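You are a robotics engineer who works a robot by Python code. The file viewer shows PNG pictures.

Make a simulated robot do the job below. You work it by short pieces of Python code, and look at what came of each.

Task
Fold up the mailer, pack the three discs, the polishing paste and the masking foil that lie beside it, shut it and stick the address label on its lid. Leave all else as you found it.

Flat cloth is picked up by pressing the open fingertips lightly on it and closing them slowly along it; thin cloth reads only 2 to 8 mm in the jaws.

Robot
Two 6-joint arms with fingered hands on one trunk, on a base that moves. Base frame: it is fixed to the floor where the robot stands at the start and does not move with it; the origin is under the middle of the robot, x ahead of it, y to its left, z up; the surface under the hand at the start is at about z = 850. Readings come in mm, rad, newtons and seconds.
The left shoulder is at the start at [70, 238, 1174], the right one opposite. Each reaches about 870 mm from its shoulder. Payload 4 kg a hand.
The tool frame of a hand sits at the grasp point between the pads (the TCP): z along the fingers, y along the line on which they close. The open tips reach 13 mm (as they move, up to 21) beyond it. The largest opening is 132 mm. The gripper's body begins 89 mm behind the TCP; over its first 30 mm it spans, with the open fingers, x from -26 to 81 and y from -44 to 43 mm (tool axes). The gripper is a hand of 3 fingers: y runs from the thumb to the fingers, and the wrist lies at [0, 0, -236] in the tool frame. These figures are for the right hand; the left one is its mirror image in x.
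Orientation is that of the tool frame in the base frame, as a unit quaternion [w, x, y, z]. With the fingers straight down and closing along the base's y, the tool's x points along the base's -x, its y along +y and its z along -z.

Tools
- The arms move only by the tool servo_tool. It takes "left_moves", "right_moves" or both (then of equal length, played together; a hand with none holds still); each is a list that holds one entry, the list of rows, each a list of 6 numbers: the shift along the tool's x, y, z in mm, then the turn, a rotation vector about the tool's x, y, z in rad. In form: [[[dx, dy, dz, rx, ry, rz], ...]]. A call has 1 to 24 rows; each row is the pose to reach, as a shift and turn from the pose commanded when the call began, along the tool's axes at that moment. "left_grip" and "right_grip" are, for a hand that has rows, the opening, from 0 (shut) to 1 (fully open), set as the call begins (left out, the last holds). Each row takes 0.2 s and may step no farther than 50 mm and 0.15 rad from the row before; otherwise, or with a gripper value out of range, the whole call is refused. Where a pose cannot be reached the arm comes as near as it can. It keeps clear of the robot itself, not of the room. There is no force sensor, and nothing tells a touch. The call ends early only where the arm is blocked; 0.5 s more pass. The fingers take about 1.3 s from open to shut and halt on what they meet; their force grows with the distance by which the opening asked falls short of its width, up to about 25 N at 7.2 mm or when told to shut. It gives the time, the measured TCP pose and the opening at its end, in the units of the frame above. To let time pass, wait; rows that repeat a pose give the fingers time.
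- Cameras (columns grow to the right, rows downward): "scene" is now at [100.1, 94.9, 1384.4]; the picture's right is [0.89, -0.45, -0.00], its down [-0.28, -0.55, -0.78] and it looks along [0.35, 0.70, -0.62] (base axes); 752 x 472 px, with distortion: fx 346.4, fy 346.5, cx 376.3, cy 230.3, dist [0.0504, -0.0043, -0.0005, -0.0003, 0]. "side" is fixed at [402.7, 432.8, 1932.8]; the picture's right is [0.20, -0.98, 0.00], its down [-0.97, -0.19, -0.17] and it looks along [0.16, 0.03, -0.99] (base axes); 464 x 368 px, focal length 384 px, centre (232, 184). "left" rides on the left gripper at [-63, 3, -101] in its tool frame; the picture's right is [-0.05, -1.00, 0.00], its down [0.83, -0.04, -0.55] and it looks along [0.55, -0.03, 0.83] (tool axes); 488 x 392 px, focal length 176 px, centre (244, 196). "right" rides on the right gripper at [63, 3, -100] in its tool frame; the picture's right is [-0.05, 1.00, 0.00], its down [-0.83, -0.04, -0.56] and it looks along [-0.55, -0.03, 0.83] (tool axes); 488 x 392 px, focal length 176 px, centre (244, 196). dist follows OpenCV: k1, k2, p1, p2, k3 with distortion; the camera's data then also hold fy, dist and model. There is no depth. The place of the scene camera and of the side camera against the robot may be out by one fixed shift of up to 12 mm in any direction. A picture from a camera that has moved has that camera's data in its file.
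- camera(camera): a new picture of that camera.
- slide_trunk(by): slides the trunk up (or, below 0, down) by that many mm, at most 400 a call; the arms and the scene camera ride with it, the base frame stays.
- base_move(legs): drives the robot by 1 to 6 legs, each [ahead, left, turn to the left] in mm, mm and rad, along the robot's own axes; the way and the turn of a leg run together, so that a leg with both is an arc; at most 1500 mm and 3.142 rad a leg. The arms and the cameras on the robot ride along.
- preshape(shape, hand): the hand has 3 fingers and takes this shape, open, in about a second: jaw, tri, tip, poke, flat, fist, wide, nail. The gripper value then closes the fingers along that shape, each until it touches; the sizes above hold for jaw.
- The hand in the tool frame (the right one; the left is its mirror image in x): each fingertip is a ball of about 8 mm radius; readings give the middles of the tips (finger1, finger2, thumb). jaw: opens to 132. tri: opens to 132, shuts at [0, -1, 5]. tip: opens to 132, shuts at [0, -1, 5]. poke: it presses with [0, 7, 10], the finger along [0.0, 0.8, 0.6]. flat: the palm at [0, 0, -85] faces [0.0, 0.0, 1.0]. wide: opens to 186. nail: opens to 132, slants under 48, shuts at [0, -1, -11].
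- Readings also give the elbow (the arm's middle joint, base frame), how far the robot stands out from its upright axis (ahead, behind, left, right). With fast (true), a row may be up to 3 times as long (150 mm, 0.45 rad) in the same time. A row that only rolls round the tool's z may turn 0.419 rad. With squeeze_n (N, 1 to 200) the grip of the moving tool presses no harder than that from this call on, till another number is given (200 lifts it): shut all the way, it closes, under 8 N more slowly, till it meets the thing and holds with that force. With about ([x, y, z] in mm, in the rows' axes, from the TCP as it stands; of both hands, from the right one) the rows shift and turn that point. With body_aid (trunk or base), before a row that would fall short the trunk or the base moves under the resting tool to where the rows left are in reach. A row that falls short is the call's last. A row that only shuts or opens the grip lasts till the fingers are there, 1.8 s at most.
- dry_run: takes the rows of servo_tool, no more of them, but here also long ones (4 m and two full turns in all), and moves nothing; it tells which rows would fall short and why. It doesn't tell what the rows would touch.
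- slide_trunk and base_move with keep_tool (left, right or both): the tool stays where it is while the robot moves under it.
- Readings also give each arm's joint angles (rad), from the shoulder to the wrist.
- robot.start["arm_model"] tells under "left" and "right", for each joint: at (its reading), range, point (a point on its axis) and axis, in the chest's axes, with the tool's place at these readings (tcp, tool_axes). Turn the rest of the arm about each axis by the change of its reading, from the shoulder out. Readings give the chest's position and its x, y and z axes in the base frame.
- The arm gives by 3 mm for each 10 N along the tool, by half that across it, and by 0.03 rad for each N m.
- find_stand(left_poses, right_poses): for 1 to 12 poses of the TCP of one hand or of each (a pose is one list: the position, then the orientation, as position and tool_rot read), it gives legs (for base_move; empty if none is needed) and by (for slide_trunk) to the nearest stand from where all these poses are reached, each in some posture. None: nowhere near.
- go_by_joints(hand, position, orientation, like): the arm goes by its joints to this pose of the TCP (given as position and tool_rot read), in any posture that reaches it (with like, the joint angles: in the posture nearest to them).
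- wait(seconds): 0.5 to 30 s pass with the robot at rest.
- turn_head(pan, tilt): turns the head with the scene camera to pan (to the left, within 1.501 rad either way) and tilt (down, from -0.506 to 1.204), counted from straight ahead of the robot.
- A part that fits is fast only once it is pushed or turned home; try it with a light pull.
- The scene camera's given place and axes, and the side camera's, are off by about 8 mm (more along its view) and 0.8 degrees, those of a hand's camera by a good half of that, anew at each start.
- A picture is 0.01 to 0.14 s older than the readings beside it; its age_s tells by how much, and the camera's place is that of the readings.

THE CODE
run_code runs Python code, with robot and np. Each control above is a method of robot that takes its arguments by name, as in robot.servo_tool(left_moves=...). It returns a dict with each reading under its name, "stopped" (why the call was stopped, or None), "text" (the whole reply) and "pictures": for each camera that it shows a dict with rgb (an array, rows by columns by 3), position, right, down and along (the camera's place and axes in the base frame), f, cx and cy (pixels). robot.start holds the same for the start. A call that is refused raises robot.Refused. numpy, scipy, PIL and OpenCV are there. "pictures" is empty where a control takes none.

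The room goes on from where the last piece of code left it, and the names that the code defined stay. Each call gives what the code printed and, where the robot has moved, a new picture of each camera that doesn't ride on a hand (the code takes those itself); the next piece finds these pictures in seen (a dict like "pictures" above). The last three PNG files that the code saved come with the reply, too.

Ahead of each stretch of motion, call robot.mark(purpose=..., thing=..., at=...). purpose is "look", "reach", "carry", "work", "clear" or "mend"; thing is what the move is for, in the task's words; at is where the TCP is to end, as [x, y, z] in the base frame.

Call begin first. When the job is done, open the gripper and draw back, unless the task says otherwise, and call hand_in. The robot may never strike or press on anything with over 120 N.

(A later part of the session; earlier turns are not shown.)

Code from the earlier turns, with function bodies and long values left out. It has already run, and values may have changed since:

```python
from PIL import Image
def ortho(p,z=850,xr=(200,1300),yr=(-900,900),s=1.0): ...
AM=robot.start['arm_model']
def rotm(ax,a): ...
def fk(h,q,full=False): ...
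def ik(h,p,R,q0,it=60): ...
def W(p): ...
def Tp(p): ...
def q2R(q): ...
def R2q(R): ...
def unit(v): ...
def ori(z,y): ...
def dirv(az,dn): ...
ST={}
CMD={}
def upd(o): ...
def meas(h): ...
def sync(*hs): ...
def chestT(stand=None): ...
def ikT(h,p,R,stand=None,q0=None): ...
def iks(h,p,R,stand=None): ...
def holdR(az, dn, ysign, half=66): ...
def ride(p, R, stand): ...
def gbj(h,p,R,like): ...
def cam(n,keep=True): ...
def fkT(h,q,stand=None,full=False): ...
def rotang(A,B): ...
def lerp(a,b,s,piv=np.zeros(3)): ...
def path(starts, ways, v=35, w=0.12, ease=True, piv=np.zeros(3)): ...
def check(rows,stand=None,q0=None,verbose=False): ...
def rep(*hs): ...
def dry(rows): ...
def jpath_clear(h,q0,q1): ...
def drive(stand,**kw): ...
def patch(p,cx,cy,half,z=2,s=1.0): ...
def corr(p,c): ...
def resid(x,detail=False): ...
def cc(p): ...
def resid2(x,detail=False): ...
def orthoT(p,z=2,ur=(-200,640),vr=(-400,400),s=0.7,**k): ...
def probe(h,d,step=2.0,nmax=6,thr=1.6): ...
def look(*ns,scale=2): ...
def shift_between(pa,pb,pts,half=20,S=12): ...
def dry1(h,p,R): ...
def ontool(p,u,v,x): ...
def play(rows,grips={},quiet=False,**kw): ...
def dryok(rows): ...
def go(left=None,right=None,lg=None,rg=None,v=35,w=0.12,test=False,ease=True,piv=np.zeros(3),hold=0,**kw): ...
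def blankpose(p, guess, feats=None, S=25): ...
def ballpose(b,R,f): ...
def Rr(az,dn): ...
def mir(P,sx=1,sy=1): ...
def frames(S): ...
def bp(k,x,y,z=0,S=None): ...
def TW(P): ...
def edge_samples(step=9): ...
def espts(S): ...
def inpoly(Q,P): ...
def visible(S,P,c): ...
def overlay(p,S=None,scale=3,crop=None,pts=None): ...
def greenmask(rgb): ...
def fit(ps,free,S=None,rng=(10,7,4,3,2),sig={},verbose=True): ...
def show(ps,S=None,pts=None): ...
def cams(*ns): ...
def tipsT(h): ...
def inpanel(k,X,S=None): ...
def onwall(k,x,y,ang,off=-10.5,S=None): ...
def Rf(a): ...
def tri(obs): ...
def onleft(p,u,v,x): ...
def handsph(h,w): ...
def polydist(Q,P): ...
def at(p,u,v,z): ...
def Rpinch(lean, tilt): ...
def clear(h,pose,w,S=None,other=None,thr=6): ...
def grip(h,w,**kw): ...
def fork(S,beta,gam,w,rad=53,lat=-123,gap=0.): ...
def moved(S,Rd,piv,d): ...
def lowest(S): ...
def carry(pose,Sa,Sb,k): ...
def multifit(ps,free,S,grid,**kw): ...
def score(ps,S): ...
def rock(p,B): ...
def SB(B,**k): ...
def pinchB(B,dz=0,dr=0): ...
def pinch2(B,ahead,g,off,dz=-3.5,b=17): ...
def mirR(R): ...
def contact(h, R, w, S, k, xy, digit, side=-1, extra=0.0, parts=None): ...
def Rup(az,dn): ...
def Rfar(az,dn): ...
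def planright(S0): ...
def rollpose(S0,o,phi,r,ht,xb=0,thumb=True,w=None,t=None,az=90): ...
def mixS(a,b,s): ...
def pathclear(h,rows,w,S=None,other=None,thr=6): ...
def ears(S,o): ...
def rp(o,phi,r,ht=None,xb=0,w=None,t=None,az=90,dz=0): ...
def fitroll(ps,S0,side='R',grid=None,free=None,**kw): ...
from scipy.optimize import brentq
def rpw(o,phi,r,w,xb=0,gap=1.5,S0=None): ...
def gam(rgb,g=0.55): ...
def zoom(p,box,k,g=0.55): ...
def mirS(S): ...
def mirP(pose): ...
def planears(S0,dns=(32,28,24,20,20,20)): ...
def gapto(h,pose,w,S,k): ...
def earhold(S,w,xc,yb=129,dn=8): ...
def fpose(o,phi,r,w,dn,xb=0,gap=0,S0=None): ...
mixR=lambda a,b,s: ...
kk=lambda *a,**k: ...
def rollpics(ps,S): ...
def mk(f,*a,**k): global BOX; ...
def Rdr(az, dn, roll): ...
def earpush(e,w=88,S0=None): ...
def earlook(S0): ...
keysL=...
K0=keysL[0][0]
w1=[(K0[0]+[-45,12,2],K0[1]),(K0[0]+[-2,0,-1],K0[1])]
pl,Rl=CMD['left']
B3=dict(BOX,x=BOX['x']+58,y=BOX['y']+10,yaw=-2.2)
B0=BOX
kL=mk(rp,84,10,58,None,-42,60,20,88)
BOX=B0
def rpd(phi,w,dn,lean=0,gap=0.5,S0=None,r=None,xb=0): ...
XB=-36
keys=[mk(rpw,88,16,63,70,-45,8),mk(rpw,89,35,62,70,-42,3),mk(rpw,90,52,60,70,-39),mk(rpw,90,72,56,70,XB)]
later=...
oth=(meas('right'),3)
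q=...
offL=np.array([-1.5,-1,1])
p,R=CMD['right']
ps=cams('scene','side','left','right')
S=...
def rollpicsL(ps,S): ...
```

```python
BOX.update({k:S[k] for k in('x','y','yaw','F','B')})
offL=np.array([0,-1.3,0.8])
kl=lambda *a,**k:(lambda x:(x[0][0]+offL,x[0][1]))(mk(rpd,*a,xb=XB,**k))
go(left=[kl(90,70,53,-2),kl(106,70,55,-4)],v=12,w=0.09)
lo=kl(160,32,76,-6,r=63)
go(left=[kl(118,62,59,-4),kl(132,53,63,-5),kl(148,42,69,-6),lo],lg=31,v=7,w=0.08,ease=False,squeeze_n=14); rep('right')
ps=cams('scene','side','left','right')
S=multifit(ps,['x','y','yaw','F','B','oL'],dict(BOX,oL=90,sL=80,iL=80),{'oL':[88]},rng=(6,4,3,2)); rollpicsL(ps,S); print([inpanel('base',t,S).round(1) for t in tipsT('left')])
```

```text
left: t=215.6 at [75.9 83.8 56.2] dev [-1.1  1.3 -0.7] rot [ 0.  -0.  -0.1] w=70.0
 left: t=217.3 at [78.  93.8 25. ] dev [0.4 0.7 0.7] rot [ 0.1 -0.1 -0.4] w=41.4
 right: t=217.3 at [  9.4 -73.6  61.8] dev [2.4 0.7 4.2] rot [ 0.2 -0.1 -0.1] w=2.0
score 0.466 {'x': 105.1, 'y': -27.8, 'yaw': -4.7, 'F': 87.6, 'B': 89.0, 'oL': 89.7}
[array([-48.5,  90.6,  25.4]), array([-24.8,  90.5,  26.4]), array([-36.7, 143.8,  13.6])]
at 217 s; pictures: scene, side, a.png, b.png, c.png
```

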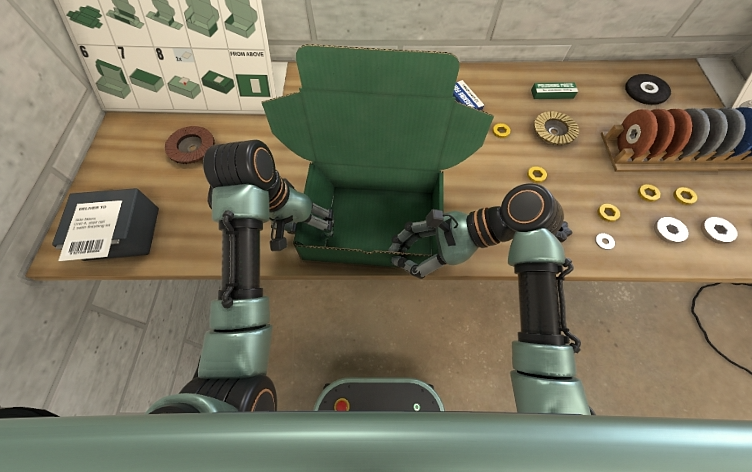

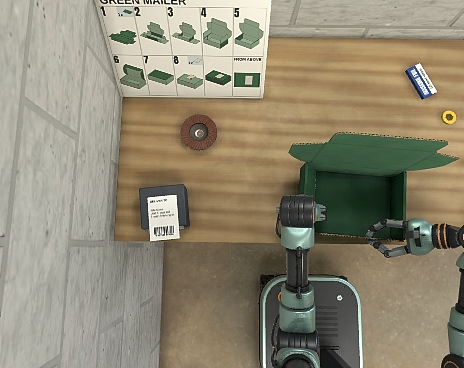

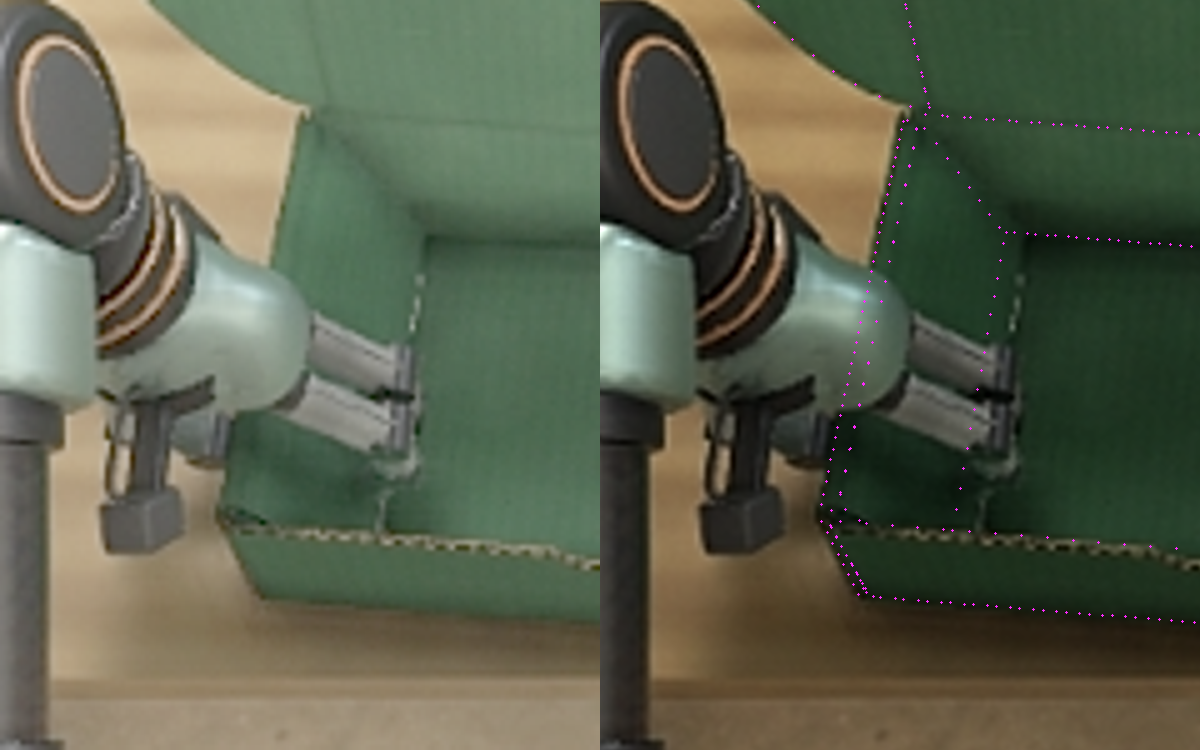

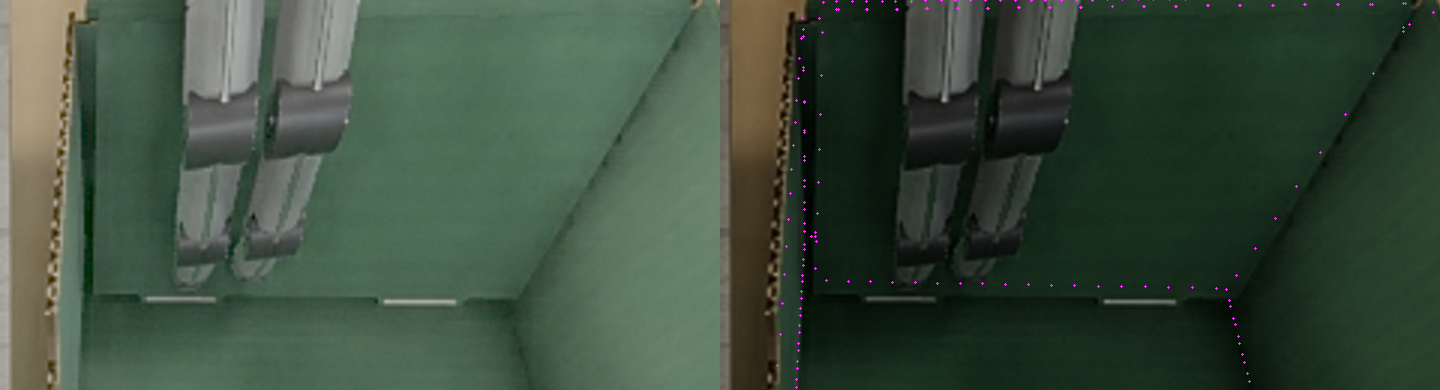

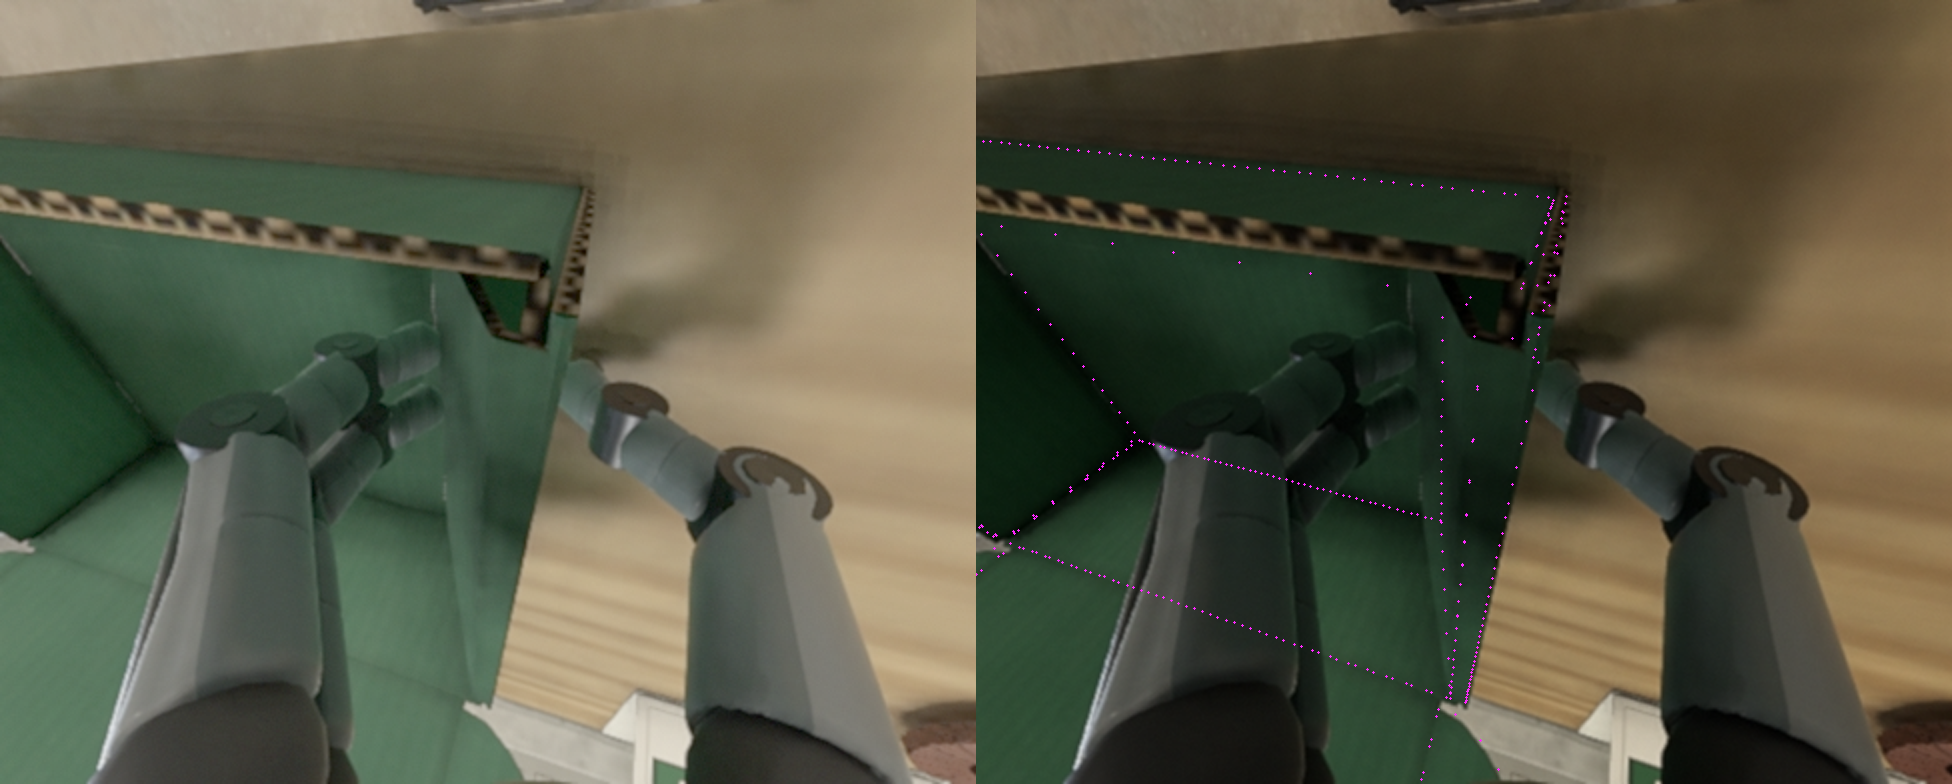

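```python
BOX.update({k:S[k] for k in('x','y','yaw','F','B')})
p,R=CMD['left']; ex,ey=frames(BOX)['base'][1][:,0],frames(BOX)['base'][1][:,1]
p1=p+ey*5+[0,0,-4]
th=p1+R@np.array([0,-19,4.]); Rr_=rotm(ex,np.radians(-6)); print(np.degrees(np.arcsin(-(Rr_@R)[2,2])))
robot.mark(purpose='work',thing='mailer: left inner panel pressed home',at=W(p1+ey*12).tolist())
go(left=[(p1,R),(p1+ey*4,R),(th+Rr_@(p1-th)+ey*11+[0,0,0.5],Rr_@R)],lg=0,v=2.6,w=0.035,hold=2,ease=False,squeeze_n=200); rep('right')
ps=cams('scene','side','left','right')
S=fit(ps,['x','y','yaw','F','B','roll','z'],dict(BOX,oL=90,sL=86,iL=86),rng=(6,4,3,2),sig={'z':2,'roll':2}); rollpicsL(ps,S); print([inpanel('base',t,S).round(1) for t in tipsT('left')])
```

```text
69.1640176078209
 left: t=219.9 at [ 77.9 106.7  19.4] dev [-1.1 -3.4 -3.2] rot [-0.3  0.3 -0.3] w=21.0
 right: t=219.9 at [  9.3 -71.9  61.2] dev [2.3 2.3 3.6] rot [ 0.3 -0.2 -0.1] w=1.9
{'x': 104.7, 'y': -24.4, 'yaw': -4.1, 'F': 88.0, 'B': 89.1, 'roll': -0.1, 'z': 3.5} med 0.38
[array([-47.7, 112.2,  17.3]), array([-23.6, 112.9,  18.6]), array([-36.2, 140.1,   9.9])]
at 220 s; pictures: scene, side, a.png, b.png, c.png
```

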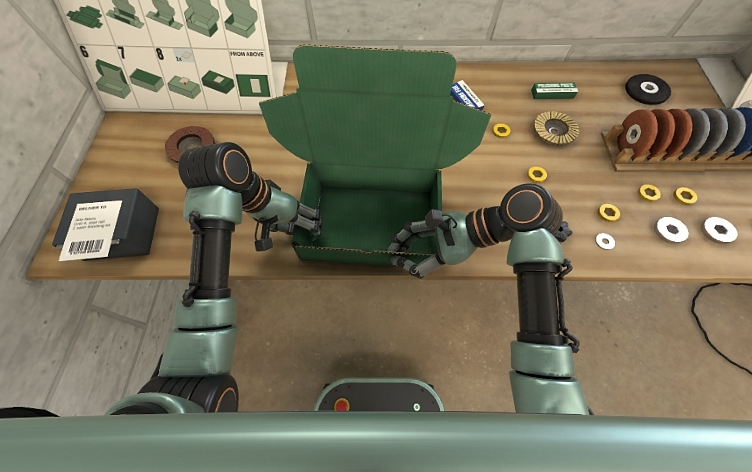

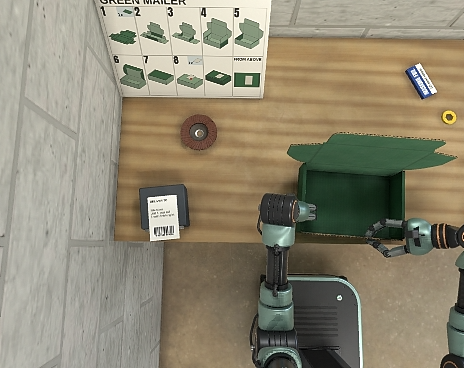

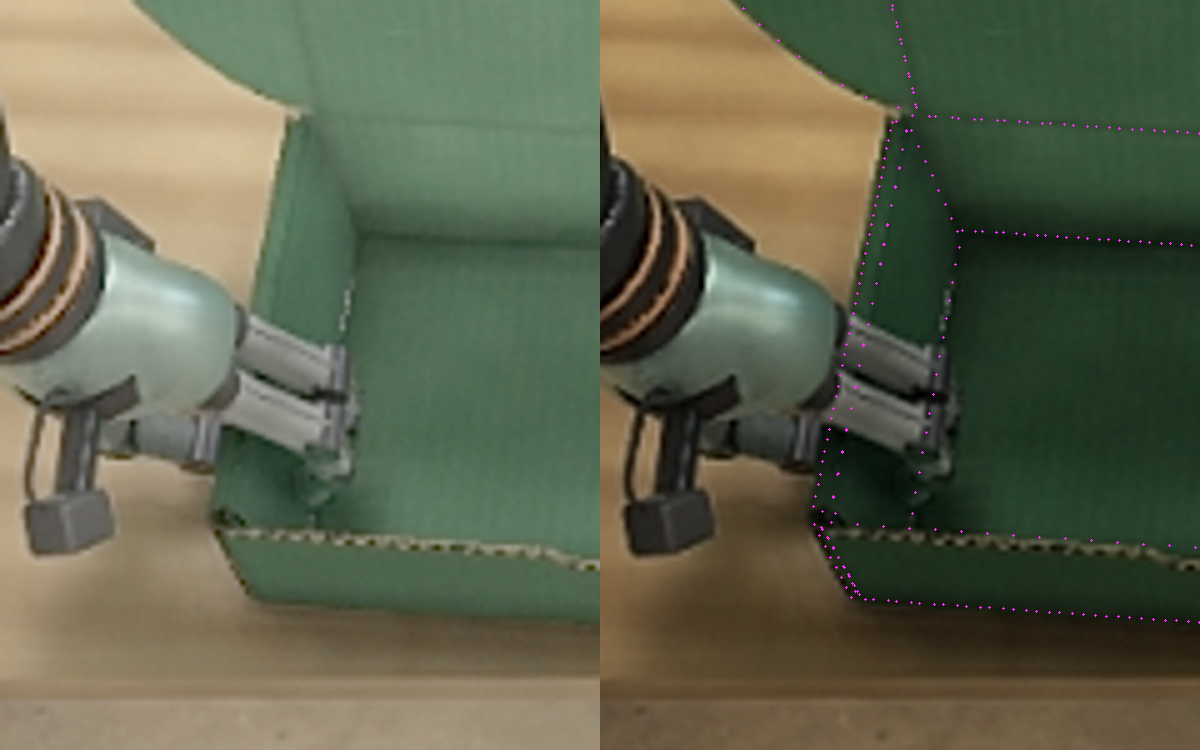

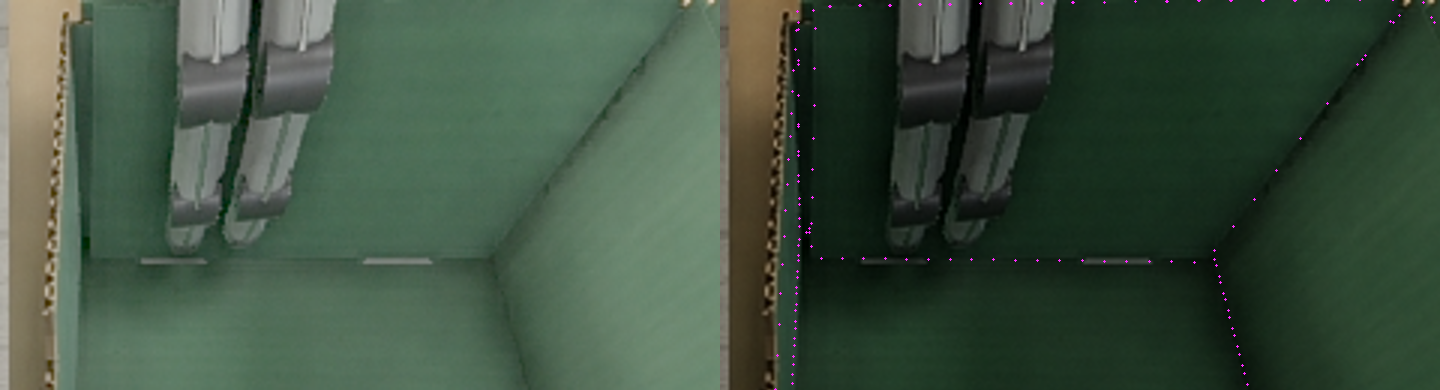

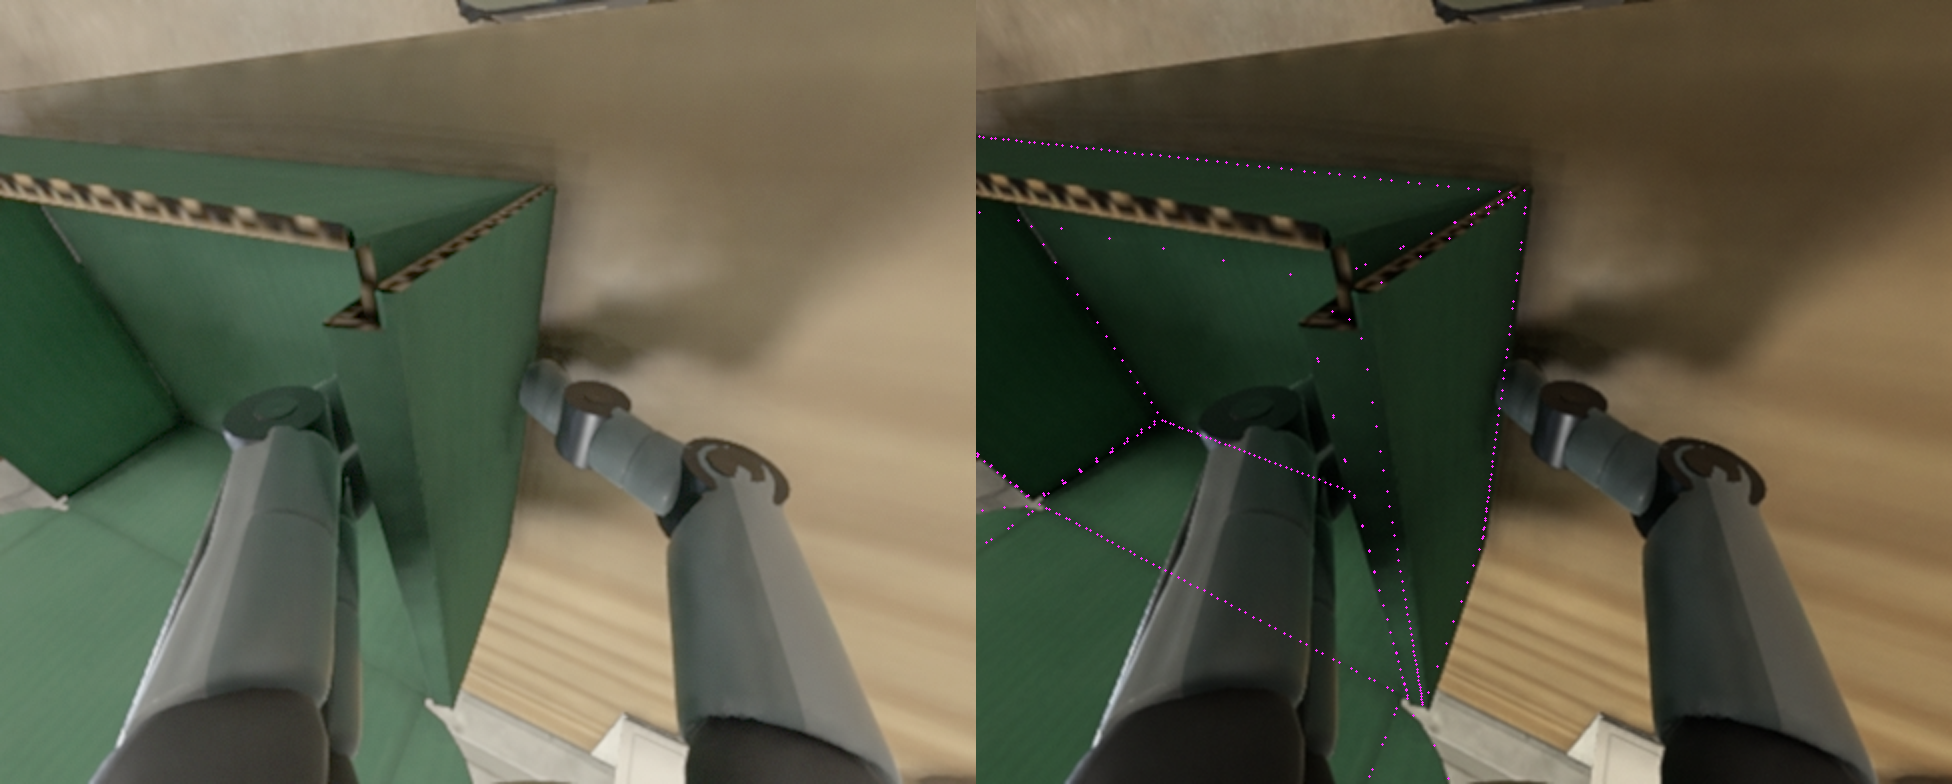

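```python
BOX.update({k:S[k] for k in('x','y','yaw','F','B')})
ex,ey=frames(BOX)['base'][1][:,0],frames(BOX)['base'][1][:,1]
lo=kl(173,19,78,-6,r=62); print(lo[0])
go(left=[lo],lg=20,v=6,w=0.07,ease=False)
p,R=lo; th=p+R@np.array([0,-16,4.]); Rr_=rotm(ex,np.radians(-6))
go(left=[(p+ey*5,R),(th+Rr_@(p-th)+ey*9.5+[0,0,0.5],Rr_@R)],lg=0,v=2.5,w=0.035,hold=2,ease=False); rep('right')
ps=cams('scene','side','left','right')
S=fit(ps,['x','y','yaw','F','B','roll','z'],dict(BOX,oL=90,sL=89,iL=90),rng=(6,4,3,2),sig={'z':2,'roll':2}); rollpicsL(ps,S); print([inpanel('base',t,S).round(1) for t in tipsT('left')])
```

```text
[ 77.29423294 102.92185396  21.35308617]
 left: t=220.8 at [ 77.8 104.5  22.3] dev [0.5 1.6 0.9] rot [-0.  -0.4 -0.4] w=19.4
 left: t=222.4 at [ 77.7 111.9  20.4] dev [-0.3 -1.3 -3. ] rot [ 0.3  0.1 -0.3] w=13.3
 right: t=222.4 at [  9.5 -71.9  63. ] dev [2.5 2.4 5.4] rot [ 0.2 -0.2  0.1] w=1.8
{'x': 105.1, 'y': -24.5, 'yaw': -3.5, 'F': 87.6, 'B': 89.1, 'roll': -0.2, 'z': 3.4} med 0.32
[array([-47.5, 121.6,  16.6]), array([-23.4, 122.4,  18.3]), array([-36. , 143. ,  14.2])]
at 222 s; pictures: scene, side, a.png, b.png, c.png
```

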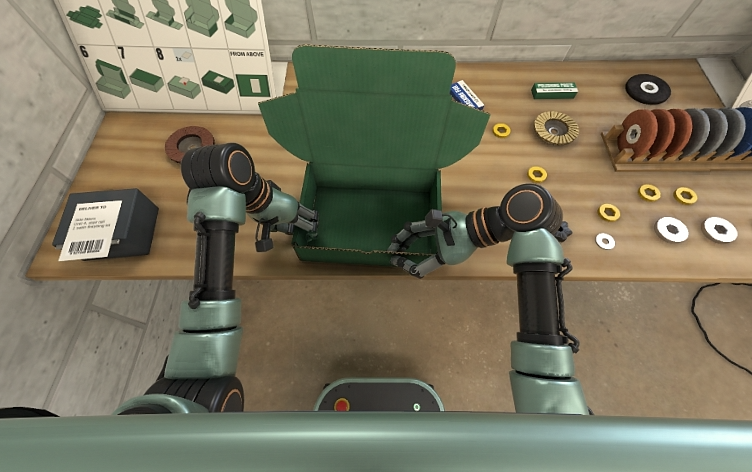

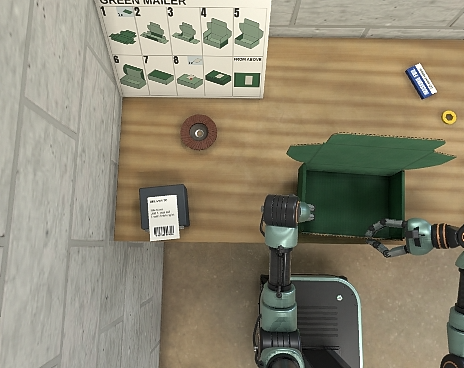

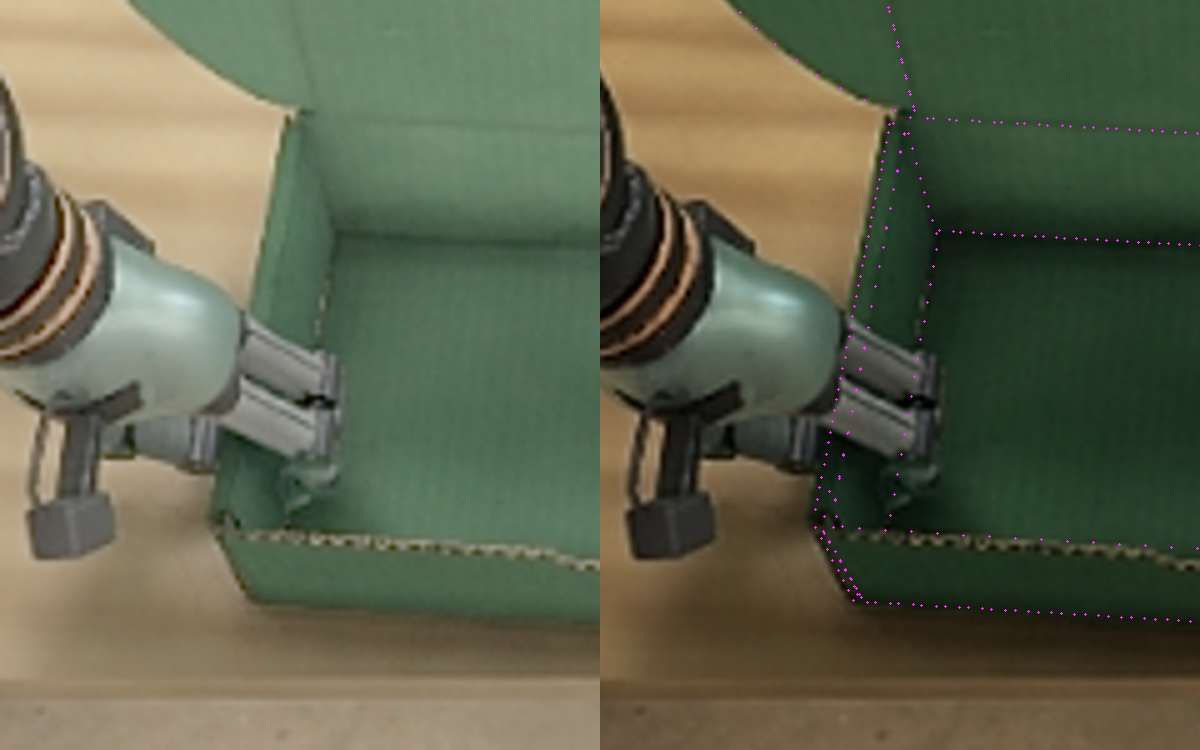

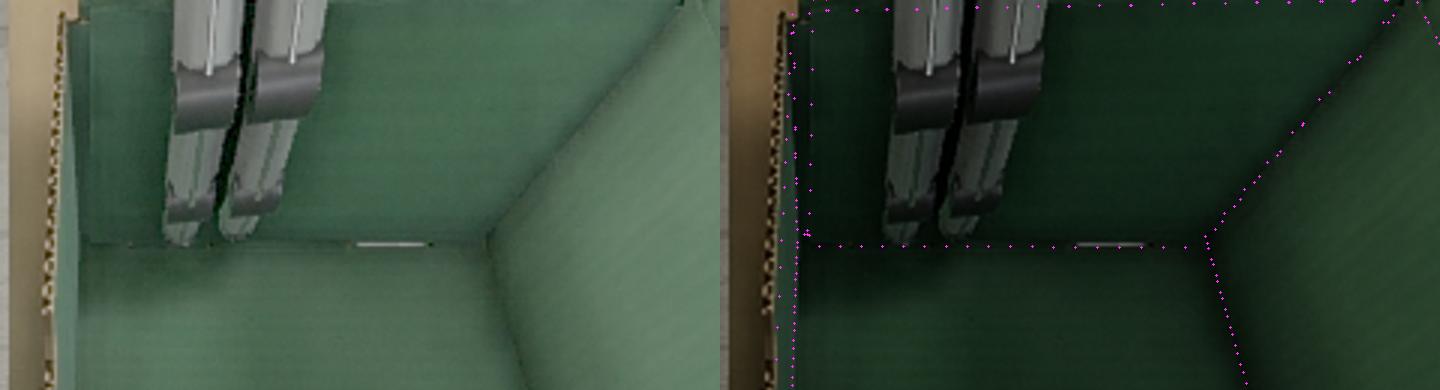

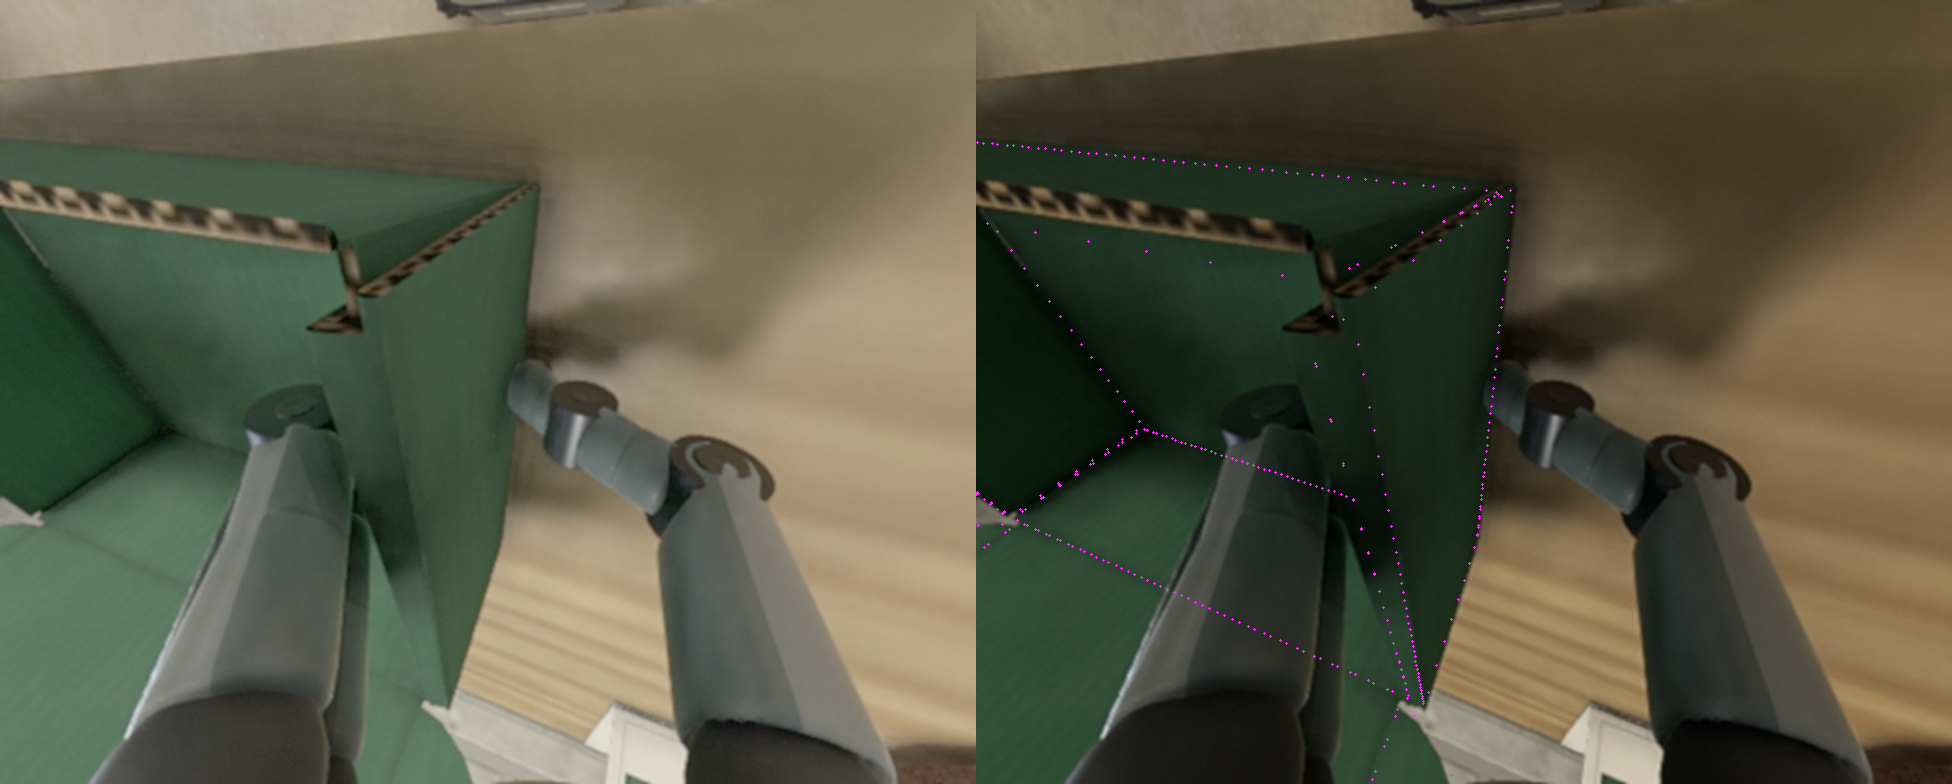

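```python
p,R=CMD['left']; Rr_=rotm(ex,np.radians(4))
go(left=[(p-ey*1+[0,0,-5],Rr_@R)],v=3,w=0.04,ease=False,hold=1)
ps=cams('scene','side','left','right')
S=fit(ps,['x','y','yaw','F','B','roll','z'],dict(BOX,oL=90,sL=89,iL=90),rng=(6,4,3,2),sig={'z':2,'roll':2}); print([inpanel('base',t,S).round(1) for t in tipsT('left')])
Image.fromarray(zoom(ps[3],(250,60,410,100),9,0.5)).save('a.png')
Image.fromarray(zoom(ps[2],(0,60,140,270),6,0.45)).save('b.png')
Image.fromarray(zoom(ps[0],(280,150,460,280),7,0.5)).save('c.png')
```

```text
left: t=223.4 at [ 77.6 110.7  20.7] dev [-0.4 -1.5  2.3] rot [-0.2 -0.1 -0.1] w=13.6
{'x': 104.3, 'y': -23.9, 'yaw': -3.6, 'F': 87.4, 'B': 89.0, 'roll': -0.4, 'z': 3.3} med 0.36
[array([-47.8, 121.1,  16.4]), array([-23.3, 120.6,  18.8]), array([-35.5, 141.3,  15.5])]
at 223 s; pictures: scene, side, a.png, b.png, c.png
```

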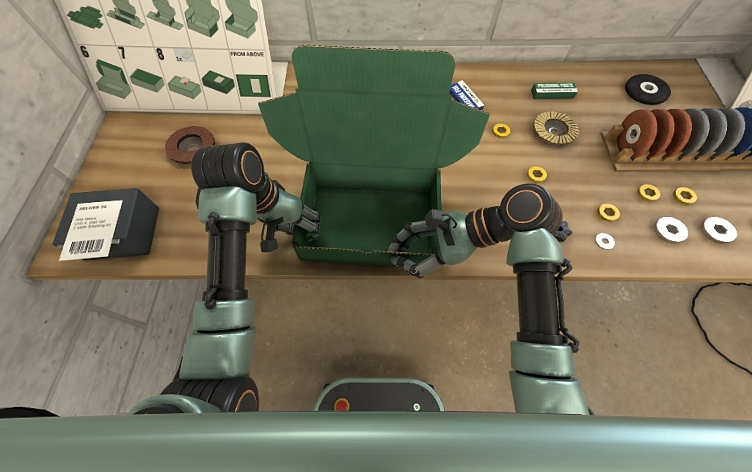

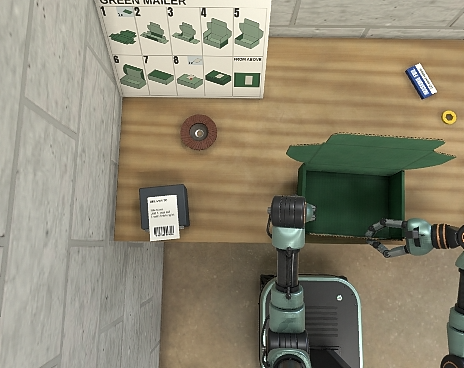

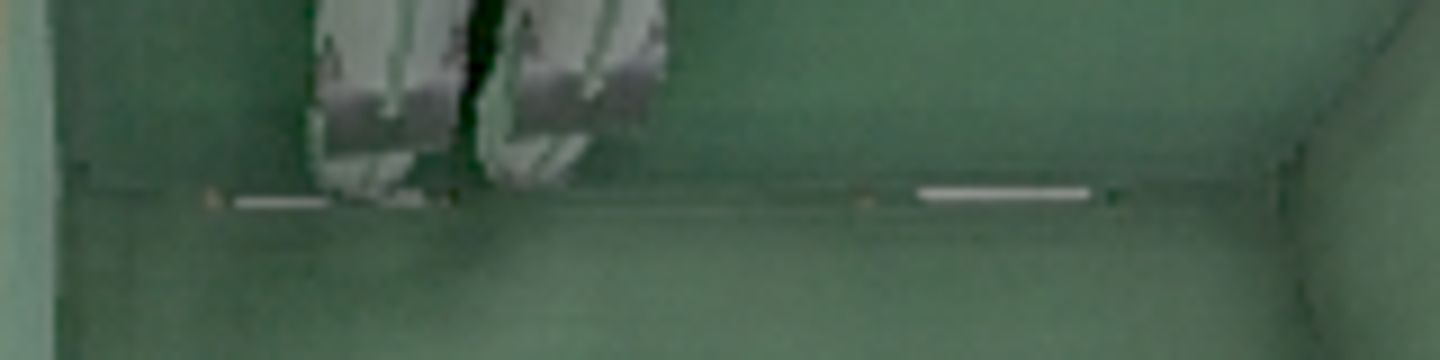

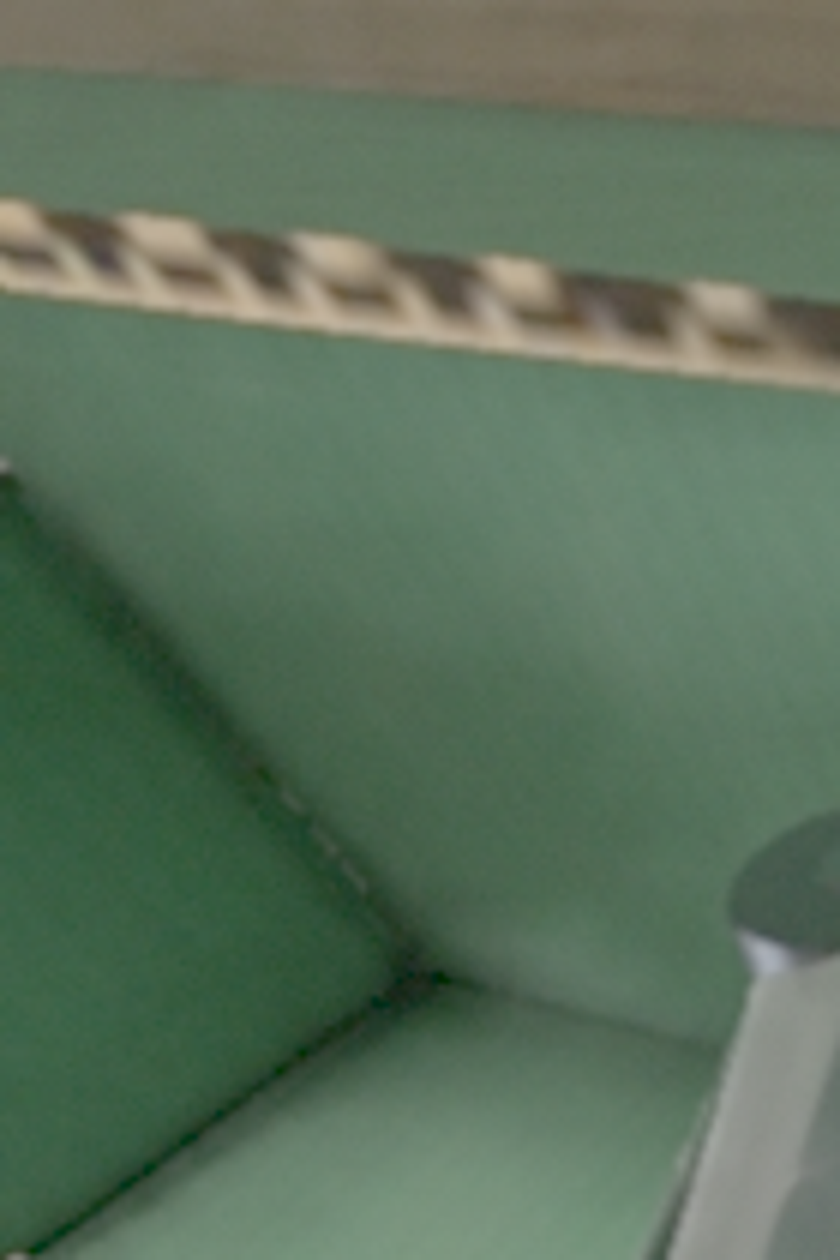

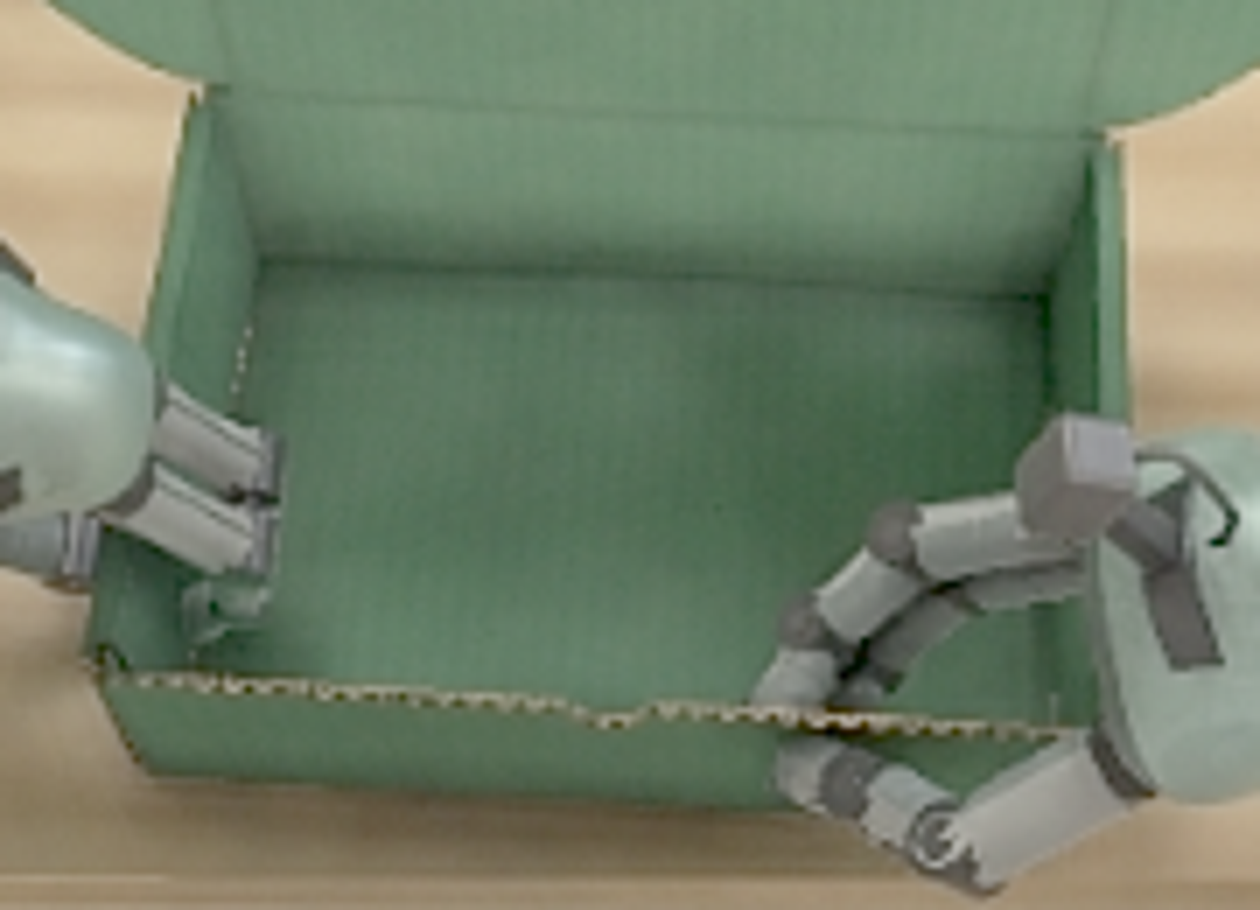

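```python
robot.mark(purpose='clear',thing='mailer: left double wall',at=W(CMD['left'][0]+[0,0,10]).tolist())
p,R=CMD['left']; pr,Rr0=CMD['right']
go(left=[(p+[0,0,8],R)],right=[(pr+[1,1,4],Rr0)],lg=46,v=3,ease=False,hold=1)
ps=cams('scene','side','left','right')
S=fit(ps,['x','y','yaw','F','B','roll','z'],dict(BOX,oL=90,sL=89,iL=90),rng=(6,4,3,2),sig={'z':2,'roll':2}); print([inpanel('base',t,S).round(1) for t in tipsT('left')])
Image.fromarray(np.vstack([zoom(ps[3],(250,60,410,100),9,0.5),overlay(ps[3],S,9,(250,60,410,100))])).save('a.png')
Image.fromarray(zoom(ps[2],(0,0,488,392),2,0.55)).save('b.png')
Image.fromarray(zoom(ps[0],(280,150,460,280),7,0.5)).save('c.png')
print({k:v for k,v in ST.items() if 'stand' in k or 'out' in k or 'elbow' in k}); print(AM['left']['range'])
```

```text
left: t=225.3 at [ 77.5 114.1  25.2] dev [-0.5  1.8 -1.2] rot [-0.1  0.   0.2] w=46.6
 right: t=225.3 at [  8.8 -72.8  62.8] dev [0.7 0.5 1.2] rot [-0.1  0.  -0.1] w=1.8
{'x': 105.7, 'y': -24.7, 'yaw': -2.9, 'F': 86.8, 'B': 89.1, 'roll': -0.2, 'z': 2.0} med 0.29
[array([-46.5, 105.6,  24.4]), array([-22.8, 105.7,  27.9]), array([-33.6, 166.7,  11.8])]
{'left_elbow': [204.3, 275.1, 1013.4], 'right_elbow': [229.5, -144.6, 1013.9], 'stands out': [476.0, 270.0, 297.0, 299.0], "left joints allow a turn about the tool's z of": [1.396, -4.538], "right joints allow a turn about the tool's z of": [2.793, -3.142], 'left hand out of reach, approached as far as the arm can': "row 2 (row 2: the arm would meet the robot's body; short by 13.0 mm and 0.0 rad)"}
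[[-1.15192, 2.96706], [-0.40143, 2.56563], [0.0, 0.0], [0.03491, 2.51327], [-2.86234, 2.86234], [-2.00713, 2.00713], [-3.00197, 3.00197]]
at 225 s; pictures: scene, side, a.png, b.png, c.png
```

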